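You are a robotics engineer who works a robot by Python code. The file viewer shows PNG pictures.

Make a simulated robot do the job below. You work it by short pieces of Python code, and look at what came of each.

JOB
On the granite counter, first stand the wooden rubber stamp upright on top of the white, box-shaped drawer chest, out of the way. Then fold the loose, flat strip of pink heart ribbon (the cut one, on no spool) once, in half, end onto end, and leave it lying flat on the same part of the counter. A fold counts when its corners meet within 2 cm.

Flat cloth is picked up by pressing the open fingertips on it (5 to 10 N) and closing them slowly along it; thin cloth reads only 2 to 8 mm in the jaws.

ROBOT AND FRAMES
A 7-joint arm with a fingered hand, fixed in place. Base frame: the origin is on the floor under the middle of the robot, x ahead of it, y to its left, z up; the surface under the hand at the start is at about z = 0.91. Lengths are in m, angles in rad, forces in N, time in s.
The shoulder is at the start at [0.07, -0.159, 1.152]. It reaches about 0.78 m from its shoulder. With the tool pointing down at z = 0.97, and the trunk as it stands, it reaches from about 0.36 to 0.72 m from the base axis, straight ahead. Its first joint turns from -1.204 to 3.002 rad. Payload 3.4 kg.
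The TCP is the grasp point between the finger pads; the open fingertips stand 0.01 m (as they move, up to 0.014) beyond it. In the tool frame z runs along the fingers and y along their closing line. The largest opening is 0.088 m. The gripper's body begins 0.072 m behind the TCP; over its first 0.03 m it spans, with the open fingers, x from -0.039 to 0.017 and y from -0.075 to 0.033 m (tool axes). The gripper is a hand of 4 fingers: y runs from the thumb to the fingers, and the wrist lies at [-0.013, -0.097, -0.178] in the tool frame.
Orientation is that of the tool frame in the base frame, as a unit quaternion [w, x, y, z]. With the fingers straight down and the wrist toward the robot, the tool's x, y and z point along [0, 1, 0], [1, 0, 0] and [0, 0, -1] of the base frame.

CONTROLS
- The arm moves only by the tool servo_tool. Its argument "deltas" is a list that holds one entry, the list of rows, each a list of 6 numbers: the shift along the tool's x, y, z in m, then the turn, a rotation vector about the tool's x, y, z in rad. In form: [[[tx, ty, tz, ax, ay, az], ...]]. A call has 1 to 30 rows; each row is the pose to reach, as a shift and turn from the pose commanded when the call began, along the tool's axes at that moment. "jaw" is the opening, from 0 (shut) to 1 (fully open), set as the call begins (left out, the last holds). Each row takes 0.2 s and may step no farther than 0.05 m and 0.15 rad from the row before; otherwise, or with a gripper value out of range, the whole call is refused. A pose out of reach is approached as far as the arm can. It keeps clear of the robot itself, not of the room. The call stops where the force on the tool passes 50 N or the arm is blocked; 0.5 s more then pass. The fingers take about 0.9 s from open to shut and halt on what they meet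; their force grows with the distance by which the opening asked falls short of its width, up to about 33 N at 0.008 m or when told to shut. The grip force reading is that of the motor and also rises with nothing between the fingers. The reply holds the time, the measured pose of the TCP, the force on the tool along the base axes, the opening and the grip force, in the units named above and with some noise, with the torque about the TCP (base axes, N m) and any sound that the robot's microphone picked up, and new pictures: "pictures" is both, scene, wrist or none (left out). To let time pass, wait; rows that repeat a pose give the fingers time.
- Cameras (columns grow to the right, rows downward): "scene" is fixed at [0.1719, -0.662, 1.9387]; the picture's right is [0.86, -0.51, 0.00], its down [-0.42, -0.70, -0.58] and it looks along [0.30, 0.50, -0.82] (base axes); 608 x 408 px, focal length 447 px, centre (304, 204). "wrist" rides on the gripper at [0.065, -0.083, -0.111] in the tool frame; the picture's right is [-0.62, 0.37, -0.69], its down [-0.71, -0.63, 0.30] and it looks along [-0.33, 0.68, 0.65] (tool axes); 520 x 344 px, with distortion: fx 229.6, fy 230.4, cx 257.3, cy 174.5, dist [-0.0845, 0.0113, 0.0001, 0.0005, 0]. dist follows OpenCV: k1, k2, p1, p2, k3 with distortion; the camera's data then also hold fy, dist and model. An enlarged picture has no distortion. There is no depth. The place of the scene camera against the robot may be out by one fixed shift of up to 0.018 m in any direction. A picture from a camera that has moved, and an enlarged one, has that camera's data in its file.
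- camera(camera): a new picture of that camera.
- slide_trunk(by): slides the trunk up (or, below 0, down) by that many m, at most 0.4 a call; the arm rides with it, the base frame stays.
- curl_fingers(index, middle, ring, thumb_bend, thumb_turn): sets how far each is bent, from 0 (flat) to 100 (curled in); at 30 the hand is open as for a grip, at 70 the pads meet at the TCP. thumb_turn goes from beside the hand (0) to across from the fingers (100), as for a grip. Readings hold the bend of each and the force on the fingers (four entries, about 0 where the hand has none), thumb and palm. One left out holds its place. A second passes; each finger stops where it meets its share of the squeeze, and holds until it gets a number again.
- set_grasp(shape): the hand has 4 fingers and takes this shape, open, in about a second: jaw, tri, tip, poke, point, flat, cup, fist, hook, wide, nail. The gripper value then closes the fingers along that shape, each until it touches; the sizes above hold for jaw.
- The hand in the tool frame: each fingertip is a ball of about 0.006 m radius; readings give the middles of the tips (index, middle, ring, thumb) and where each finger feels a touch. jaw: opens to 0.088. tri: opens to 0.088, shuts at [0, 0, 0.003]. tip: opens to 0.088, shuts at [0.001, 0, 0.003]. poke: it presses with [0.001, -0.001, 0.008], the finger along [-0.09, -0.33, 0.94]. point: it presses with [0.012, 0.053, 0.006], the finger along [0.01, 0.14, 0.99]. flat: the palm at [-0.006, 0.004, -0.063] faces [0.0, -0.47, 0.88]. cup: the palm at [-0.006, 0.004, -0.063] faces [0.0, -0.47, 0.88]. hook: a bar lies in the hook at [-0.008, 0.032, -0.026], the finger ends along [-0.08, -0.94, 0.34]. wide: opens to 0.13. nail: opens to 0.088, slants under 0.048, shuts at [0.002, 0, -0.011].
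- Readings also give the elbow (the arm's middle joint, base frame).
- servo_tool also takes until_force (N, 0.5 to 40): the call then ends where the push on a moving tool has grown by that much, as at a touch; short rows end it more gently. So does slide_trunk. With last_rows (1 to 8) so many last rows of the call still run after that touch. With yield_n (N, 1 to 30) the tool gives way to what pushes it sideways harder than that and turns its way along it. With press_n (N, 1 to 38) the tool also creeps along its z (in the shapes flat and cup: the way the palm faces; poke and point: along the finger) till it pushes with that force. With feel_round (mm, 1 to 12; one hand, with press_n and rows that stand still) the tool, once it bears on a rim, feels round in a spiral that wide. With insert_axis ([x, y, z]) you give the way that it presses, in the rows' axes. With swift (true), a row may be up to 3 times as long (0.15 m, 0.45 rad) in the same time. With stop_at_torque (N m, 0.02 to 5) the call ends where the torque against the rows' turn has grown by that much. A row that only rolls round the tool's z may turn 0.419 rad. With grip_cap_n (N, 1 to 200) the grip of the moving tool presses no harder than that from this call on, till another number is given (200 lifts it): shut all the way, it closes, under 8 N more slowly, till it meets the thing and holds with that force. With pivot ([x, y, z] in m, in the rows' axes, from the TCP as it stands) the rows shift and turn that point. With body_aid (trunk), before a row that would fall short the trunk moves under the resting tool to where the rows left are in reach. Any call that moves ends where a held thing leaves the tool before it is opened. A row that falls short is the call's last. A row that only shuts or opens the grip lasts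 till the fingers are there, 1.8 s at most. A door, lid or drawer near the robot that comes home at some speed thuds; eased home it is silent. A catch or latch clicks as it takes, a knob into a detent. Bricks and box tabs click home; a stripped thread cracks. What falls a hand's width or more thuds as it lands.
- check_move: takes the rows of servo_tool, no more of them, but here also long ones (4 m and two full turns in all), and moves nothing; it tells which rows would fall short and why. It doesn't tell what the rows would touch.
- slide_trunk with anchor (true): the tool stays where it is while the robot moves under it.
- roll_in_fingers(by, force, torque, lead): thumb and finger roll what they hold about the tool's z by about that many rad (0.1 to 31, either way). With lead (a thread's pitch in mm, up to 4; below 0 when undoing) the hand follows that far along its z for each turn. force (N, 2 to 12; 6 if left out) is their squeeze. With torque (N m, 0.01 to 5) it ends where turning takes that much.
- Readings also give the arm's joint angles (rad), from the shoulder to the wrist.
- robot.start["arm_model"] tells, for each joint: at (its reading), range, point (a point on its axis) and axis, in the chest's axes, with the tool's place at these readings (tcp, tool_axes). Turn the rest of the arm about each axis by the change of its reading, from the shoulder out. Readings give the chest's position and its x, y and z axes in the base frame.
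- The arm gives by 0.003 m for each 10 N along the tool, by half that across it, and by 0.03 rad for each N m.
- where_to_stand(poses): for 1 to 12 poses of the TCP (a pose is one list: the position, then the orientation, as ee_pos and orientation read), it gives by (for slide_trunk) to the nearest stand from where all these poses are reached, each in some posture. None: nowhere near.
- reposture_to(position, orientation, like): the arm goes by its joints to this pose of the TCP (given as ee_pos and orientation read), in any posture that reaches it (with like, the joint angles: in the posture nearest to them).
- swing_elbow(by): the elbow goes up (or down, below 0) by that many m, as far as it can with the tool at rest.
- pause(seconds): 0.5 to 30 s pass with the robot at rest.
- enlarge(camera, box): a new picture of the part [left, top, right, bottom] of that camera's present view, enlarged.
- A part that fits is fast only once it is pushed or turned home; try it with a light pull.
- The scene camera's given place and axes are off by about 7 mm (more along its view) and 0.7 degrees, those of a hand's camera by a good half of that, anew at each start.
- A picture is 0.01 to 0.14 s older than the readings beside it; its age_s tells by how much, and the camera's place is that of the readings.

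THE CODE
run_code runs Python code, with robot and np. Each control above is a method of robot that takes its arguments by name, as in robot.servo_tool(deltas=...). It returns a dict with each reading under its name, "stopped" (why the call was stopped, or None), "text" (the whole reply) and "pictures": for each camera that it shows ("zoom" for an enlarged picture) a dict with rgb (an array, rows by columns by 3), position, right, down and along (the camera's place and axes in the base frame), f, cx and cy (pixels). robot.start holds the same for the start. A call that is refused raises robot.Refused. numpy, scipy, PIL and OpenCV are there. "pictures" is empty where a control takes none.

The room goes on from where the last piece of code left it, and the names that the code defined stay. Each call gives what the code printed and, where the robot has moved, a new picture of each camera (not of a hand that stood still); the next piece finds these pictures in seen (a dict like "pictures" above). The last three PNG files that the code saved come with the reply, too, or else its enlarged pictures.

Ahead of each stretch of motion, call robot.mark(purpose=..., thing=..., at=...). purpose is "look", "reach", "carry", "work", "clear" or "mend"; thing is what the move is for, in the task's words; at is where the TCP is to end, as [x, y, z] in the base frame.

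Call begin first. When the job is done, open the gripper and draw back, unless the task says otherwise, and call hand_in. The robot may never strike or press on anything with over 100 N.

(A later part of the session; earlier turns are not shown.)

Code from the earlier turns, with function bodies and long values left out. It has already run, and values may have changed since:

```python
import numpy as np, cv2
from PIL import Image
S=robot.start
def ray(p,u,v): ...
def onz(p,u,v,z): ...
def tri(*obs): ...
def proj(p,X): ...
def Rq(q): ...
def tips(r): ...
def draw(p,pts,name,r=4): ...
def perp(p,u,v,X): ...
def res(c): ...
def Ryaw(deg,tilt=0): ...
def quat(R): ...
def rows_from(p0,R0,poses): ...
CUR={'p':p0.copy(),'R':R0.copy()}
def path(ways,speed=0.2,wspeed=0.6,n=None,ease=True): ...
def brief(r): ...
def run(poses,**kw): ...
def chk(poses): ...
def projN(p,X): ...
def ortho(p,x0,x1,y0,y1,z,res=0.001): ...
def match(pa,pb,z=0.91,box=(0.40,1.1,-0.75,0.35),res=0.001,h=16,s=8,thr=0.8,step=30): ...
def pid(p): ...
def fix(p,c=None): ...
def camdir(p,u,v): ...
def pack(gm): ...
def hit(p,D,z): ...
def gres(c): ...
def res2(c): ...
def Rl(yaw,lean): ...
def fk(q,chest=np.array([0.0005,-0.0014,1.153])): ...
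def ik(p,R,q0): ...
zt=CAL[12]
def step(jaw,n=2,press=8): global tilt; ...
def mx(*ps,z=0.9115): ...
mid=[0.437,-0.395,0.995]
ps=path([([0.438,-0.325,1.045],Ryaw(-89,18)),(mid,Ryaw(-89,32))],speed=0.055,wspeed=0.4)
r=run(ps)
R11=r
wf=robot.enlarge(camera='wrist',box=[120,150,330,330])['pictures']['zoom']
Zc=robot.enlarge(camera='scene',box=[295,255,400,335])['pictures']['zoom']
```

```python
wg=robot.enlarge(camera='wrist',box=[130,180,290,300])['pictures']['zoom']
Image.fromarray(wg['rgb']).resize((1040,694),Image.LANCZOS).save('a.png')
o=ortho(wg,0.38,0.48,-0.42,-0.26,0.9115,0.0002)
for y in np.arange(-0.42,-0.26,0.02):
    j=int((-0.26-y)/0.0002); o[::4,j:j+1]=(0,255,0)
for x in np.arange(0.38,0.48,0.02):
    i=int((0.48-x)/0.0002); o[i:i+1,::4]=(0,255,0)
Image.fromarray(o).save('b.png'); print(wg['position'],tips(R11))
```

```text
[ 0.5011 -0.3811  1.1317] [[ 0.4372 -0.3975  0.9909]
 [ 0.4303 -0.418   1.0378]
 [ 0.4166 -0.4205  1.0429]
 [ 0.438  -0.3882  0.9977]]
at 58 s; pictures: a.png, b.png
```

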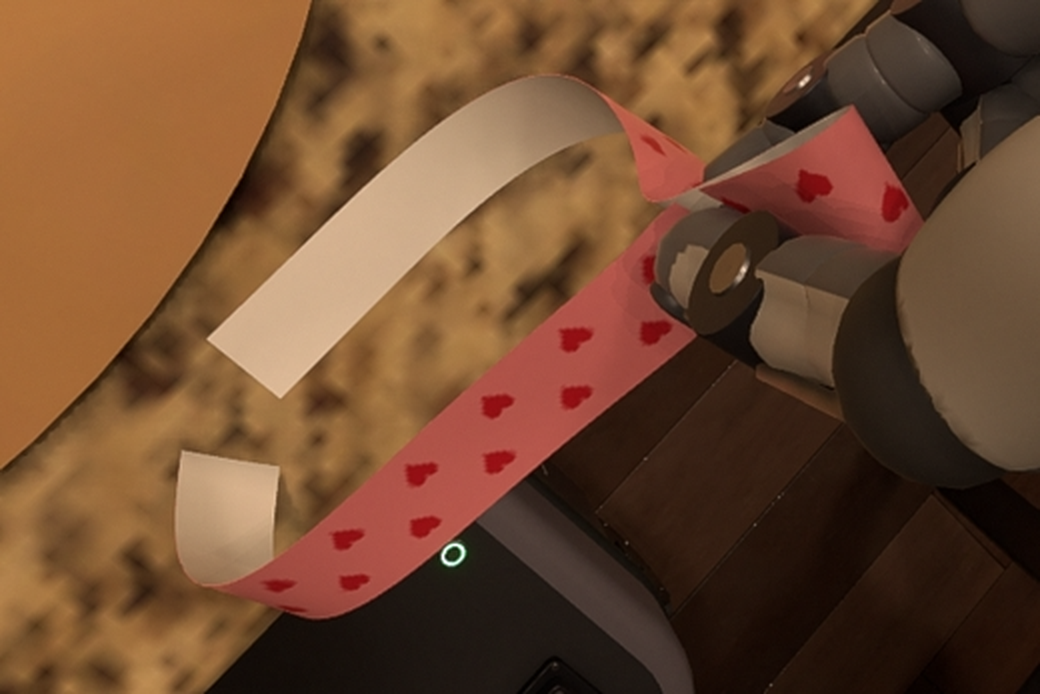

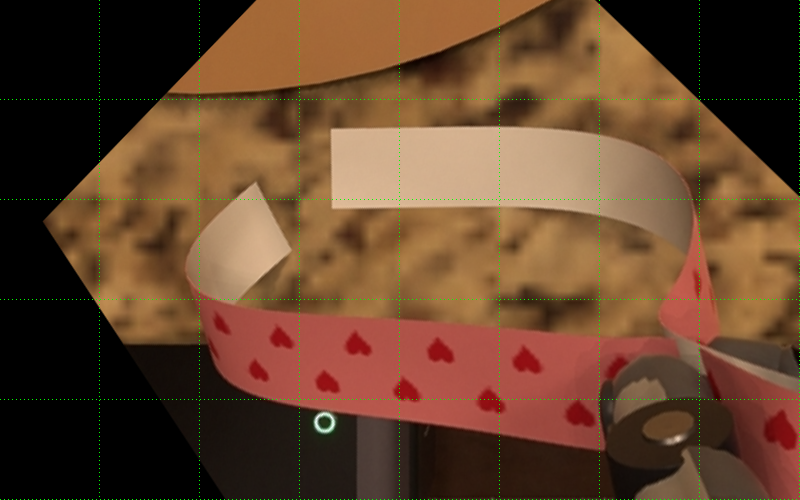

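```python
robot.mark(purpose='mend',thing='pink heart ribbon',at=[0.437,-0.434,0.998])
r=run(path([([0.437,-0.434,0.998],Ryaw(-89,30))],speed=0.05)); R12=r
def look(box=[110,170,300,344],y0=-0.46,y1=-0.28):
    w=robot.enlarge(camera='wrist',box=box)['pictures']['zoom']
    Image.fromarray(w['rgb']).resize((1040,694),Image.LANCZOS).save('a.png')
    o=ortho(w,0.38,0.48,y0,y1,0.9115,0.0002)
    for y in np.arange(y0,y1,0.02):
        j=int((y1-y)/0.0002); o[::4,j:j+1]=(0,255,0)
    for x in np.arange(0.38,0.48,0.02):
        i=int((0.48-x)/0.0002); o[i:i+1,::4]=(0,255,0)
    Image.fromarray(o).save('b.png'); return w
wg=look()
```

```text
{'stopped': None, 'clock': 59.3, 'ee_pos': [0.4363, -0.4339, 0.9989], 'orientation': [-0.257, 0.966, 0.006, -0.003], 'contact_force': [0.2, 0.1, 0.2], 'torque': [-0.01, 0.01, 0.0], 'opening': 0.0067, 'grip_force': 12.2, 'finger forces': [0.0, 0.0, 0.1, 0.0, 0.0, 0.1]}
at 59 s; pictures: scene, wrist, a.png, b.png
```

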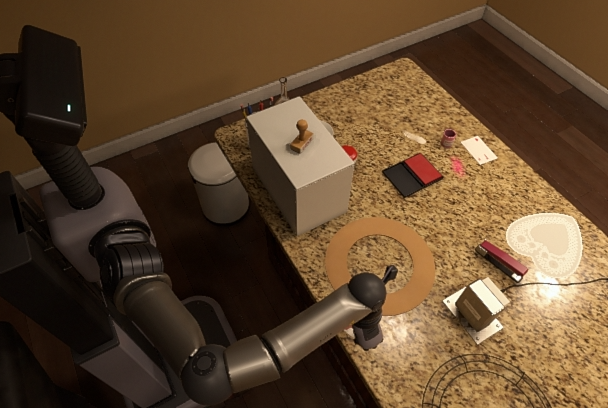

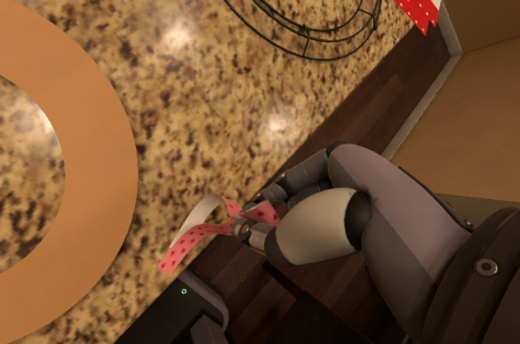

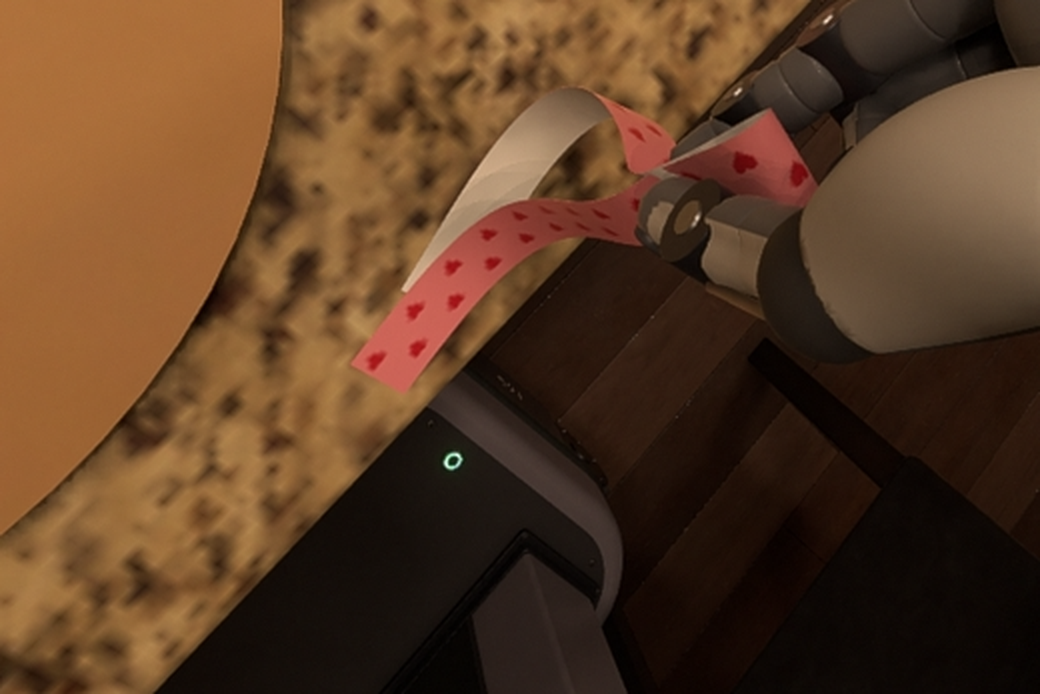

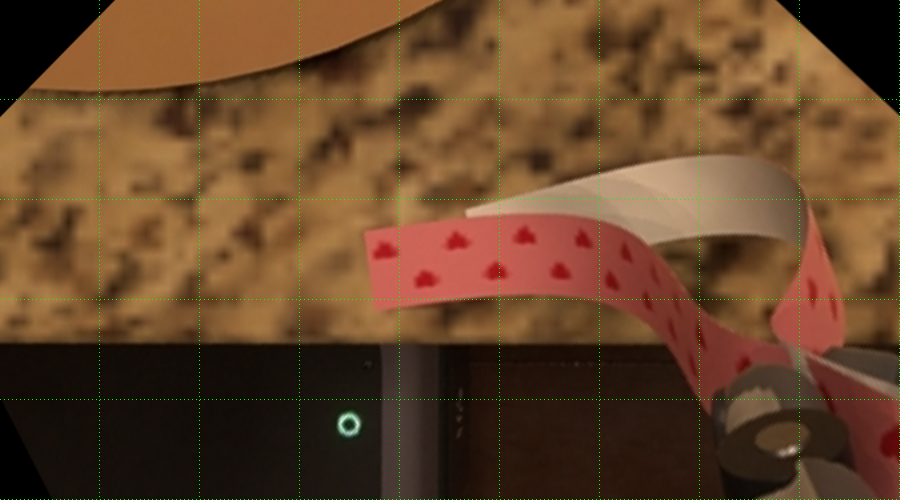

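```python
end=[0.445,-0.492,0.942]
ps=path([([0.441,-0.465,0.972],Ryaw(-89,38)),(end,Ryaw(-89,46))],speed=0.05,wspeed=0.4); chk(ps+[(np.array(end)+[0,-0.04,0.04],Ryaw(-89,42))])
robot.mark(purpose='work',thing='pink heart ribbon',at=end)
r=run(ps); R13=r
wg=look([110,170,310,344],-0.52,-0.32)
```

```text
11 every row is in reach
fingertips at the last pose, as now bent (base frame): [[0.445, -0.534, 0.977], [0.438, -0.563, 1.019], [0.424, -0.567, 1.025], [0.445, -0.527, 0.985]]
{'stopped': None, 'clock': 62.0, 'ee_pos': [0.4447, -0.492, 0.9419], 'orientation': [-0.391, 0.921, 0.007, -0.005], 'contact_force': [1.2, 0.1, -0.1], 'torque': [-0.01, -0.01, -0.02], 'opening': 0.0064, 'grip_force': 12.0, 'finger forces': [0.1, 0.0, 0.0, 0.1, 0.1, 0.0]}
at 62 s; pictures: scene, wrist, a.png, b.png
```

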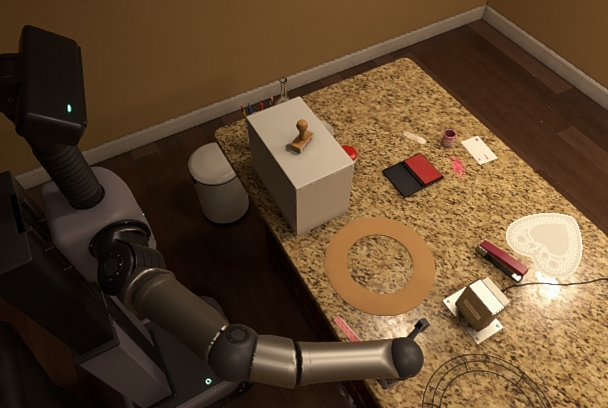

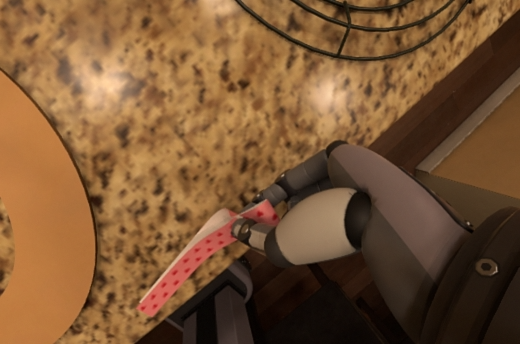

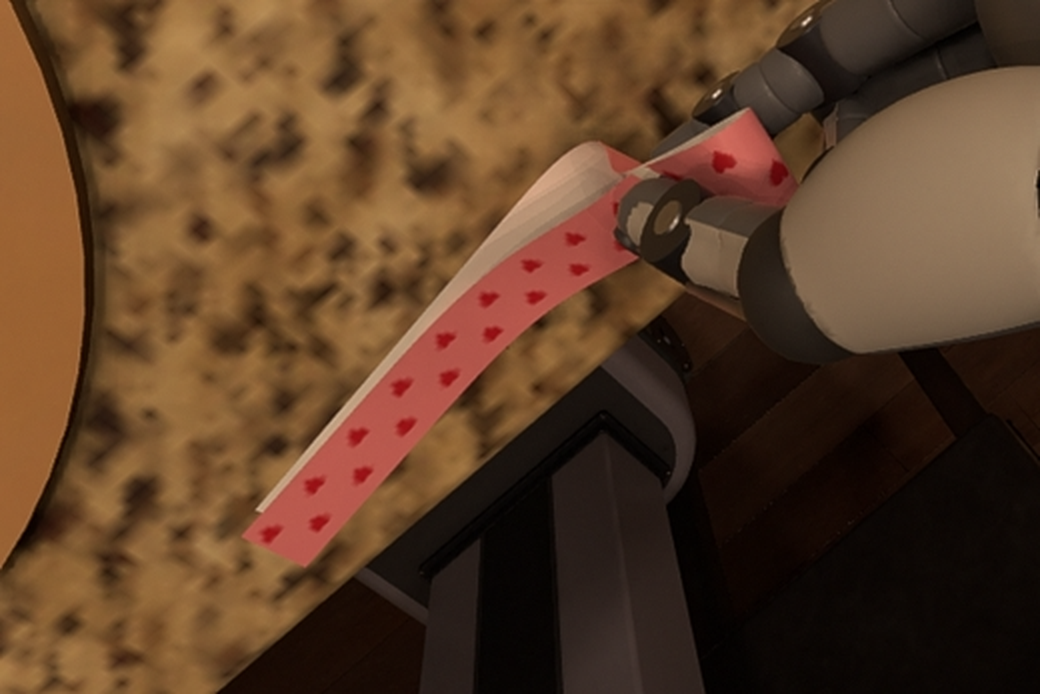

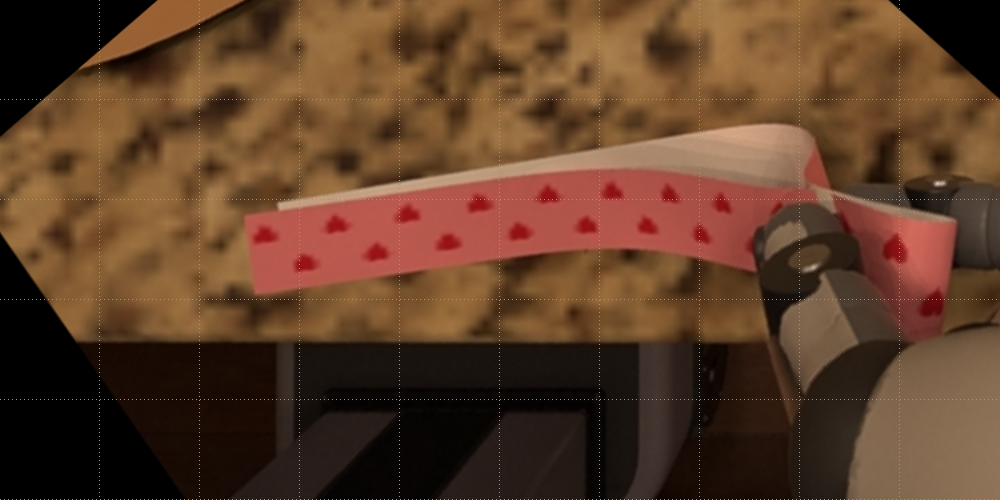

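```python
robot.mark(purpose='clear',thing='pink heart ribbon',at=[0.447,-0.53,1.02])
p=CUR['p'].copy()
r=run([(p+[0,-0.001,0],CUR['R']),(p+[0,-0.002,0],CUR['R']),(p+[0,-0.003,0],CUR['R'])],jaw=0.28); R14=r; print(tips(r))
wg=look([110,160,320,344],-0.54,-0.34)
```

```text
{'stopped': None, 'clock': 63.7, 'ee_pos': [0.444, -0.4962, 0.941], 'orientation': [-0.389, 0.921, 0.006, -0.005], 'contact_force': [0.1, 0.7, 0.2], 'torque': [0.01, 0.02, -0.03], 'opening': 0.0248, 'grip_force': 0.1, 'finger forces': [0.1, 0.0, 0.0, 0.0, 0.0, 0.1]}
[[ 0.4446 -0.5072  0.9262]
 [ 0.4376 -0.5224  0.9716]
 [ 0.4238 -0.5262  0.9784]
 [ 0.4443 -0.4818  0.9535]]
at 64 s; pictures: scene, wrist, a.png, b.png
```

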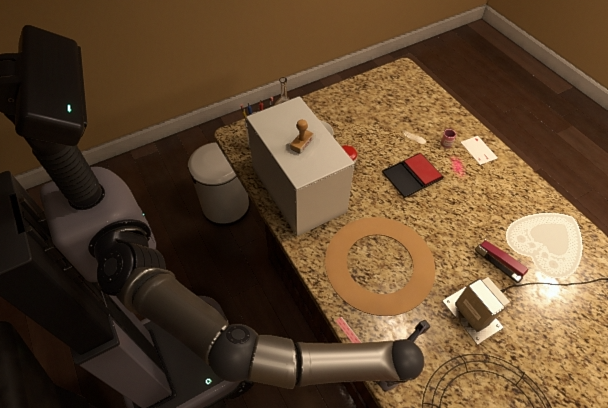

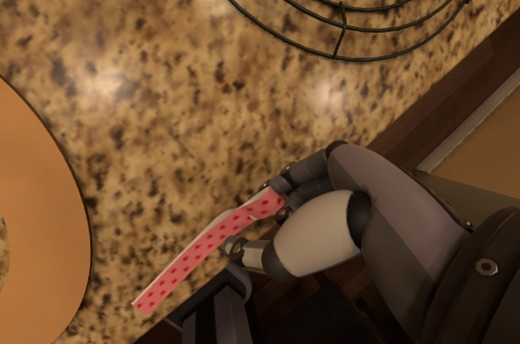

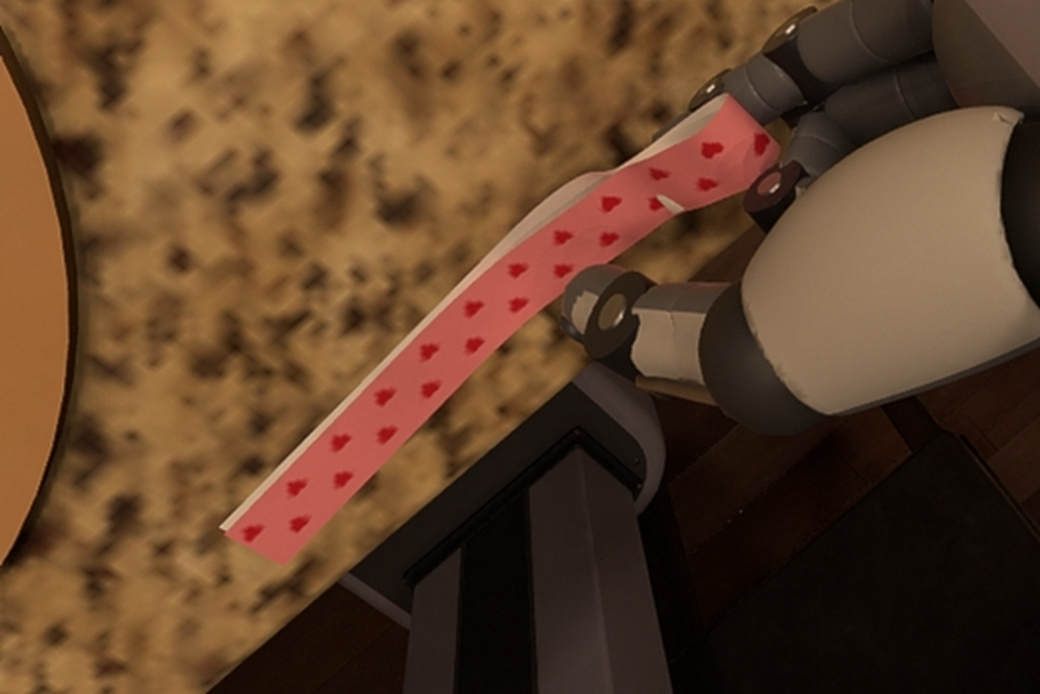

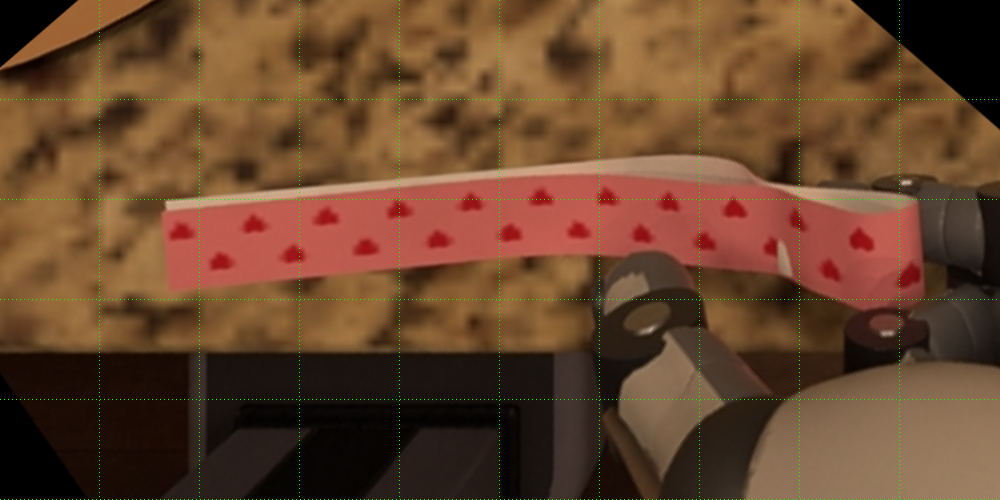

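```python
ps=path([([0.4445,-0.515,0.942],Ryaw(-89,37)),([0.445,-0.537,0.948],Ryaw(-89,28)),([0.446,-0.548,0.975],Ryaw(-89,22))],speed=0.04,wspeed=0.35); chk(ps)
robot.mark(purpose='clear',thing='pink heart ribbon',at=[0.446,-0.548,0.975])
r=run(ps); R15=r; print(tips(r))
wg=look([90,170,300,344],-0.56,-0.36)
```

```text
11 every row is in reach
fingertips at the last pose, as now bent (base frame): [[0.446, -0.564, 0.965], [0.439, -0.56, 1.013], [0.425, -0.56, 1.021], [0.445, -0.53, 0.98]]
{'stopped': None, 'clock': 66.2, 'ee_pos': [0.4456, -0.5484, 0.973], 'orientation': [-0.192, 0.981, 0.007, -0.002], 'contact_force': [0.0, 0.6, 0.1], 'torque': [0.01, -0.02, -0.01], 'opening': 0.0248, 'grip_force': 0.0, 'finger forces': [0.1, 0.0, 0.1, 0.0, 0.1, 0.1]}
[[ 0.4463 -0.5644  0.9639]
 [ 0.4389 -0.5602  1.0115]
 [ 0.425  -0.5609  1.0191]
 [ 0.4458 -0.5302  0.9787]]
at 66 s; pictures: scene, wrist, a.png, b.png
```

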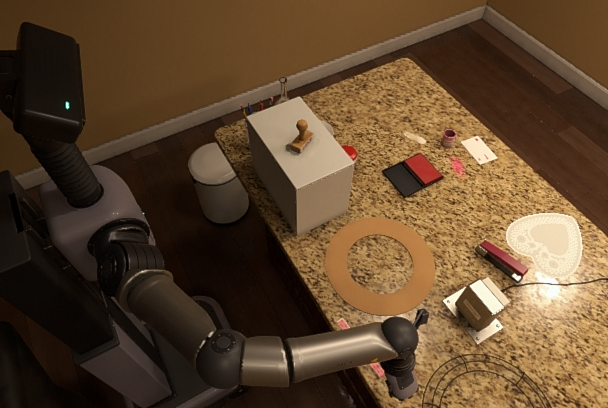

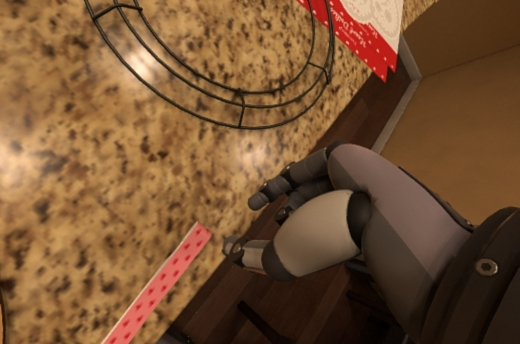

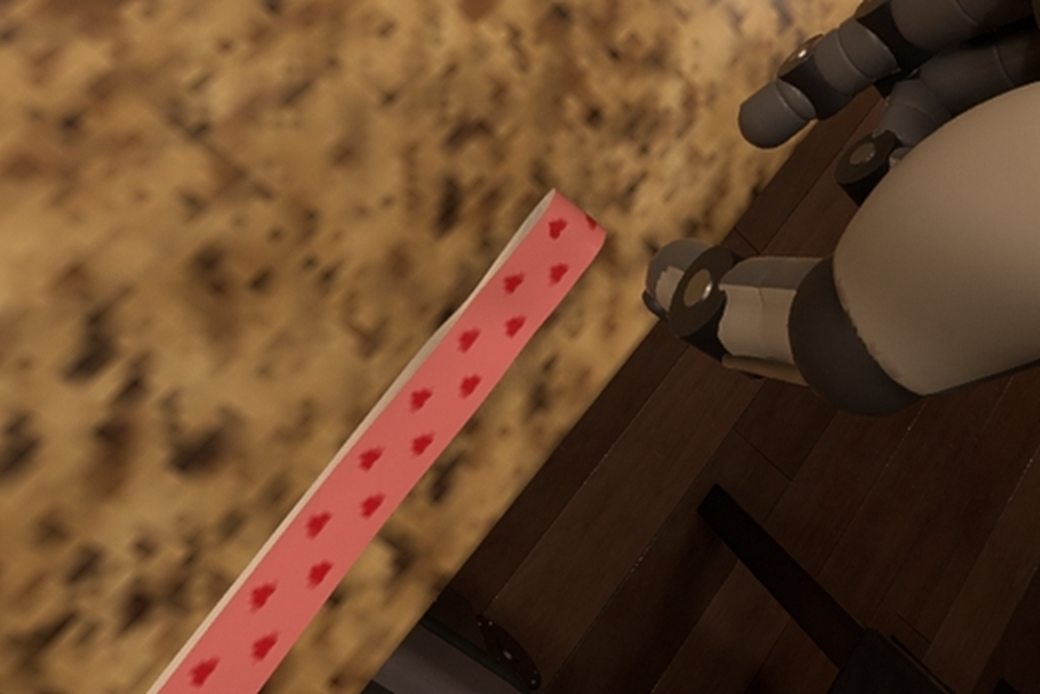

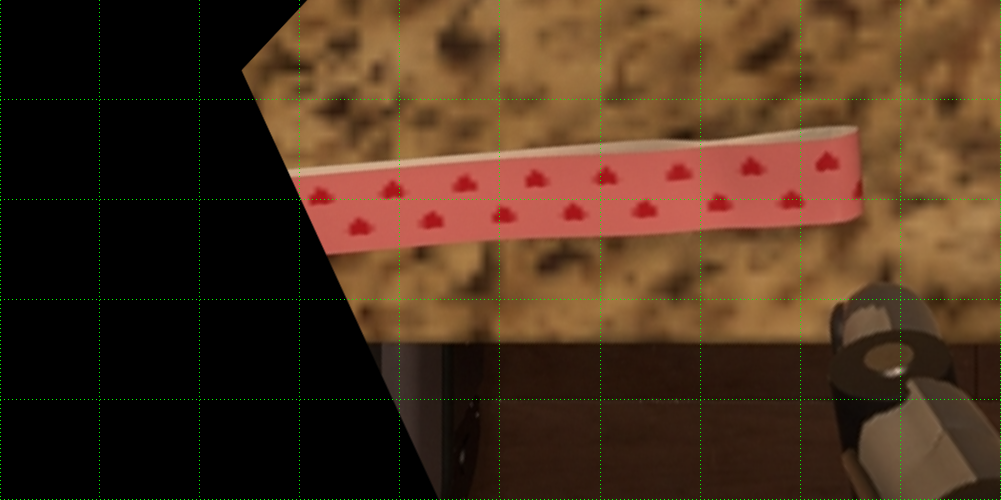

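```python
fin=[0.44,-0.33,1.11]
ps=path([([0.445,-0.50,1.04],Ryaw(-89,14)),(fin,Ryaw(-89,0))],speed=0.17); chk(ps)
robot.mark(purpose='clear',thing='pink heart ribbon',at=fin)
r=run(ps,jaw=1.0); R16=r
Zf=robot.enlarge(camera='scene',box=[305,308,415,388])['pictures']['zoom']
c=proj(fix(robot.camera(camera='wrist')['pictures']['wrist']),[0.437,-0.45,0.912]); print(c)
wf=robot.enlarge(camera='wrist',box=[int(c[0]-65),int(c[1]-55),int(c[0]+65),int(c[1]+55)])['pictures']['zoom']
Zs=robot.enlarge(camera='scene',box=[240,90,370,190])['pictures']['zoom']
```

```text
10 every row is in reach
fingertips at the last pose, as now bent (base frame): [[0.44, -0.348, 1.106], [0.433, -0.327, 1.149], [0.419, -0.324, 1.156], [0.44, -0.311, 1.107]]
{'stopped': None, 'clock': 68.8, 'ee_pos': [0.4405, -0.3283, 1.1084], 'orientation': [0.002, 1.0, 0.007, 0.0], 'contact_force': [-0.2, 0.5, 0.3], 'torque': [-0.02, -0.01, 0.0], 'opening': 0.0835, 'grip_force': 0.0, 'finger forces': [0.1, 0.0, 0.0, 0.1, 0.1, 0.0]}
[198.4804 186.9044]
at 69 s; pictures: scene, wrist, 126_zoom.png, 128_zoom.png, 129_zoom.png
```

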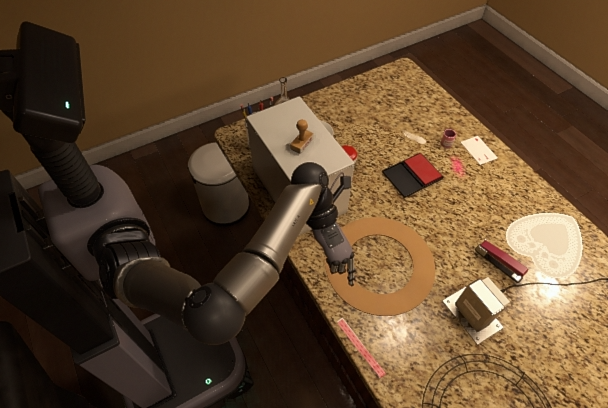

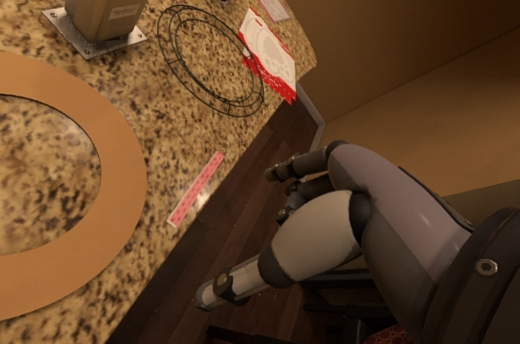

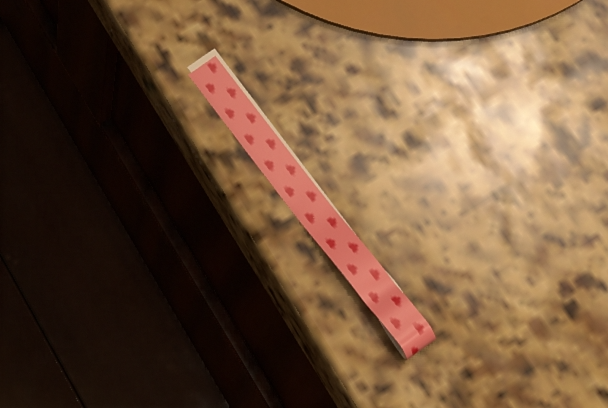

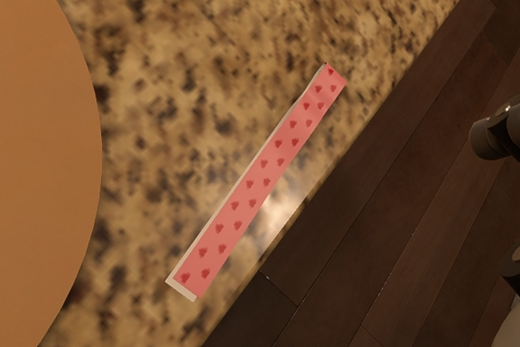

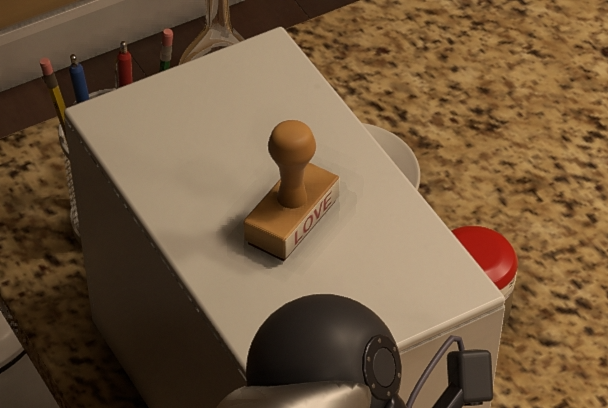

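```python
robot.pause(seconds=4)
Zg=robot.enlarge(camera='scene',box=[305,308,415,388])['pictures']['zoom']
wh=robot.enlarge(camera='wrist',box=[133,131,263,241])['pictures']['zoom']
f=fix(Zf)
print('gaps',np.linalg.norm(onz(f,187,68,zt)-onz(f,191,73,zt)),np.linalg.norm(onz(f,214,48,zt)-onz(f,216,55,zt)))
for nm,a,b in [('end heart',(212,67),(185,277)),('mid heart',(311,196),(249,184)),('near fold',(396,301),(306,104)),('loop top',(419,329),(318,89)),('loop top2',(396,324),(322,105)),('apex',(414,351),(330,71))]:
    print(nm,tri((f,*a),(fix(wf),*b)))
Image.fromarray(np.hstack([Zf['rgb'],Zg['rgb']])).save('a.png')
Image.fromarray(np.hstack([wf['rgb'],wh['rgb']])).resize((1560,520),Image.LANCZOS).save('b.png')
sc=robot.camera(camera='scene')['pictures']['scene']['rgb']
Image.fromarray(np.hstack([sc,np.clip(np.abs(sc.astype(int)-S['pictures']['scene']['rgb'].astype(int))*3,0,255).astype('u1')])).save('c.png')
```

```text
gaps 0.0029539882368130777 0.003454857637378044
end heart (array([ 0.4352, -0.38  ,  0.9137]), [0.0011084934387641954, 0.0011084934387642158])
mid heart (array([ 0.4413, -0.4474,  0.9013]), [0.0033220138405327896, 0.00332201384053281])
near fold (array([ 0.4469, -0.5061,  0.9081]), [0.0024523646351912536, 0.0024523646351912566])
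loop top (array([ 0.448 , -0.5206,  0.9084]), [0.003155955979117154, 0.0031559559791169965])
loop top2 (array([ 0.4403, -0.5139,  0.9091]), [0.0031986045536301095, 0.0031986045536299234])
apex (array([ 0.4453, -0.5299,  0.9125]), [0.0028663751965562682, 0.002866375196556308])
at 73 s; pictures: scene, wrist, a.png, b.png, c.png
```

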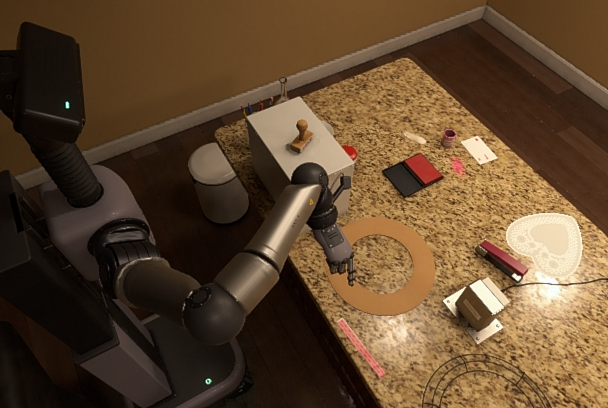

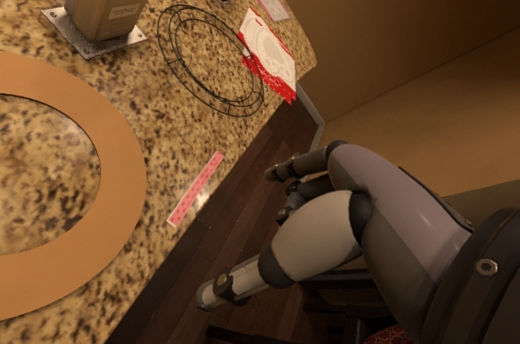

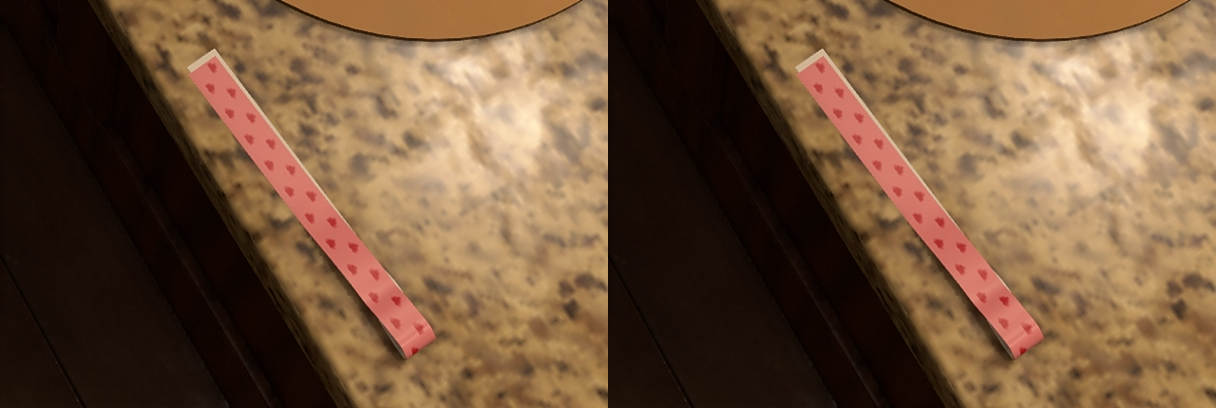

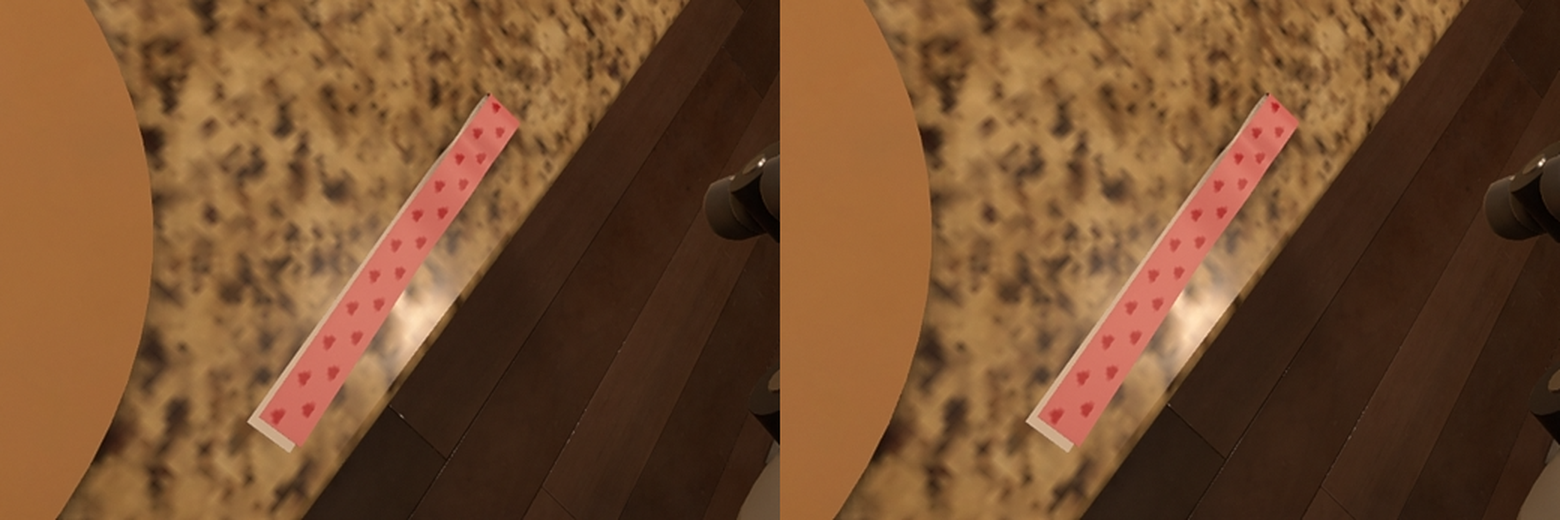

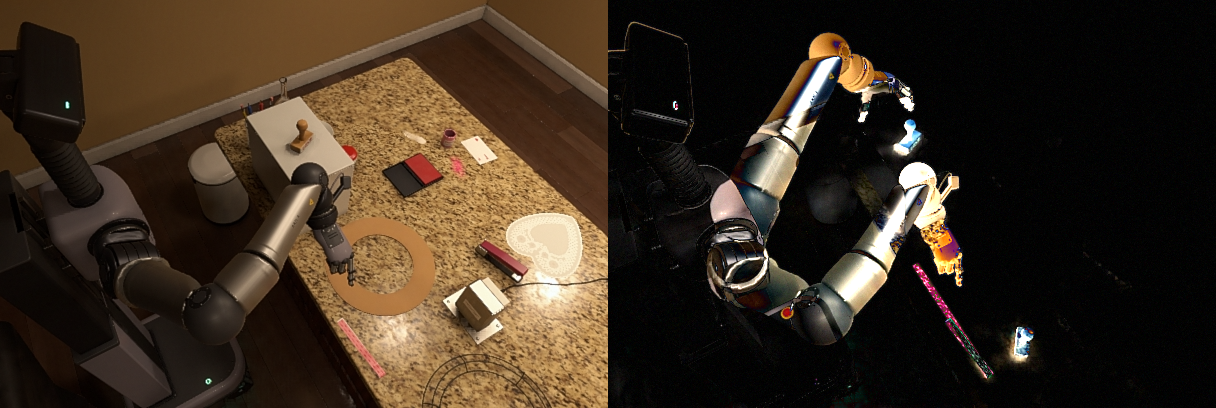

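Request:
hand_in()

```text
Handed in.
```

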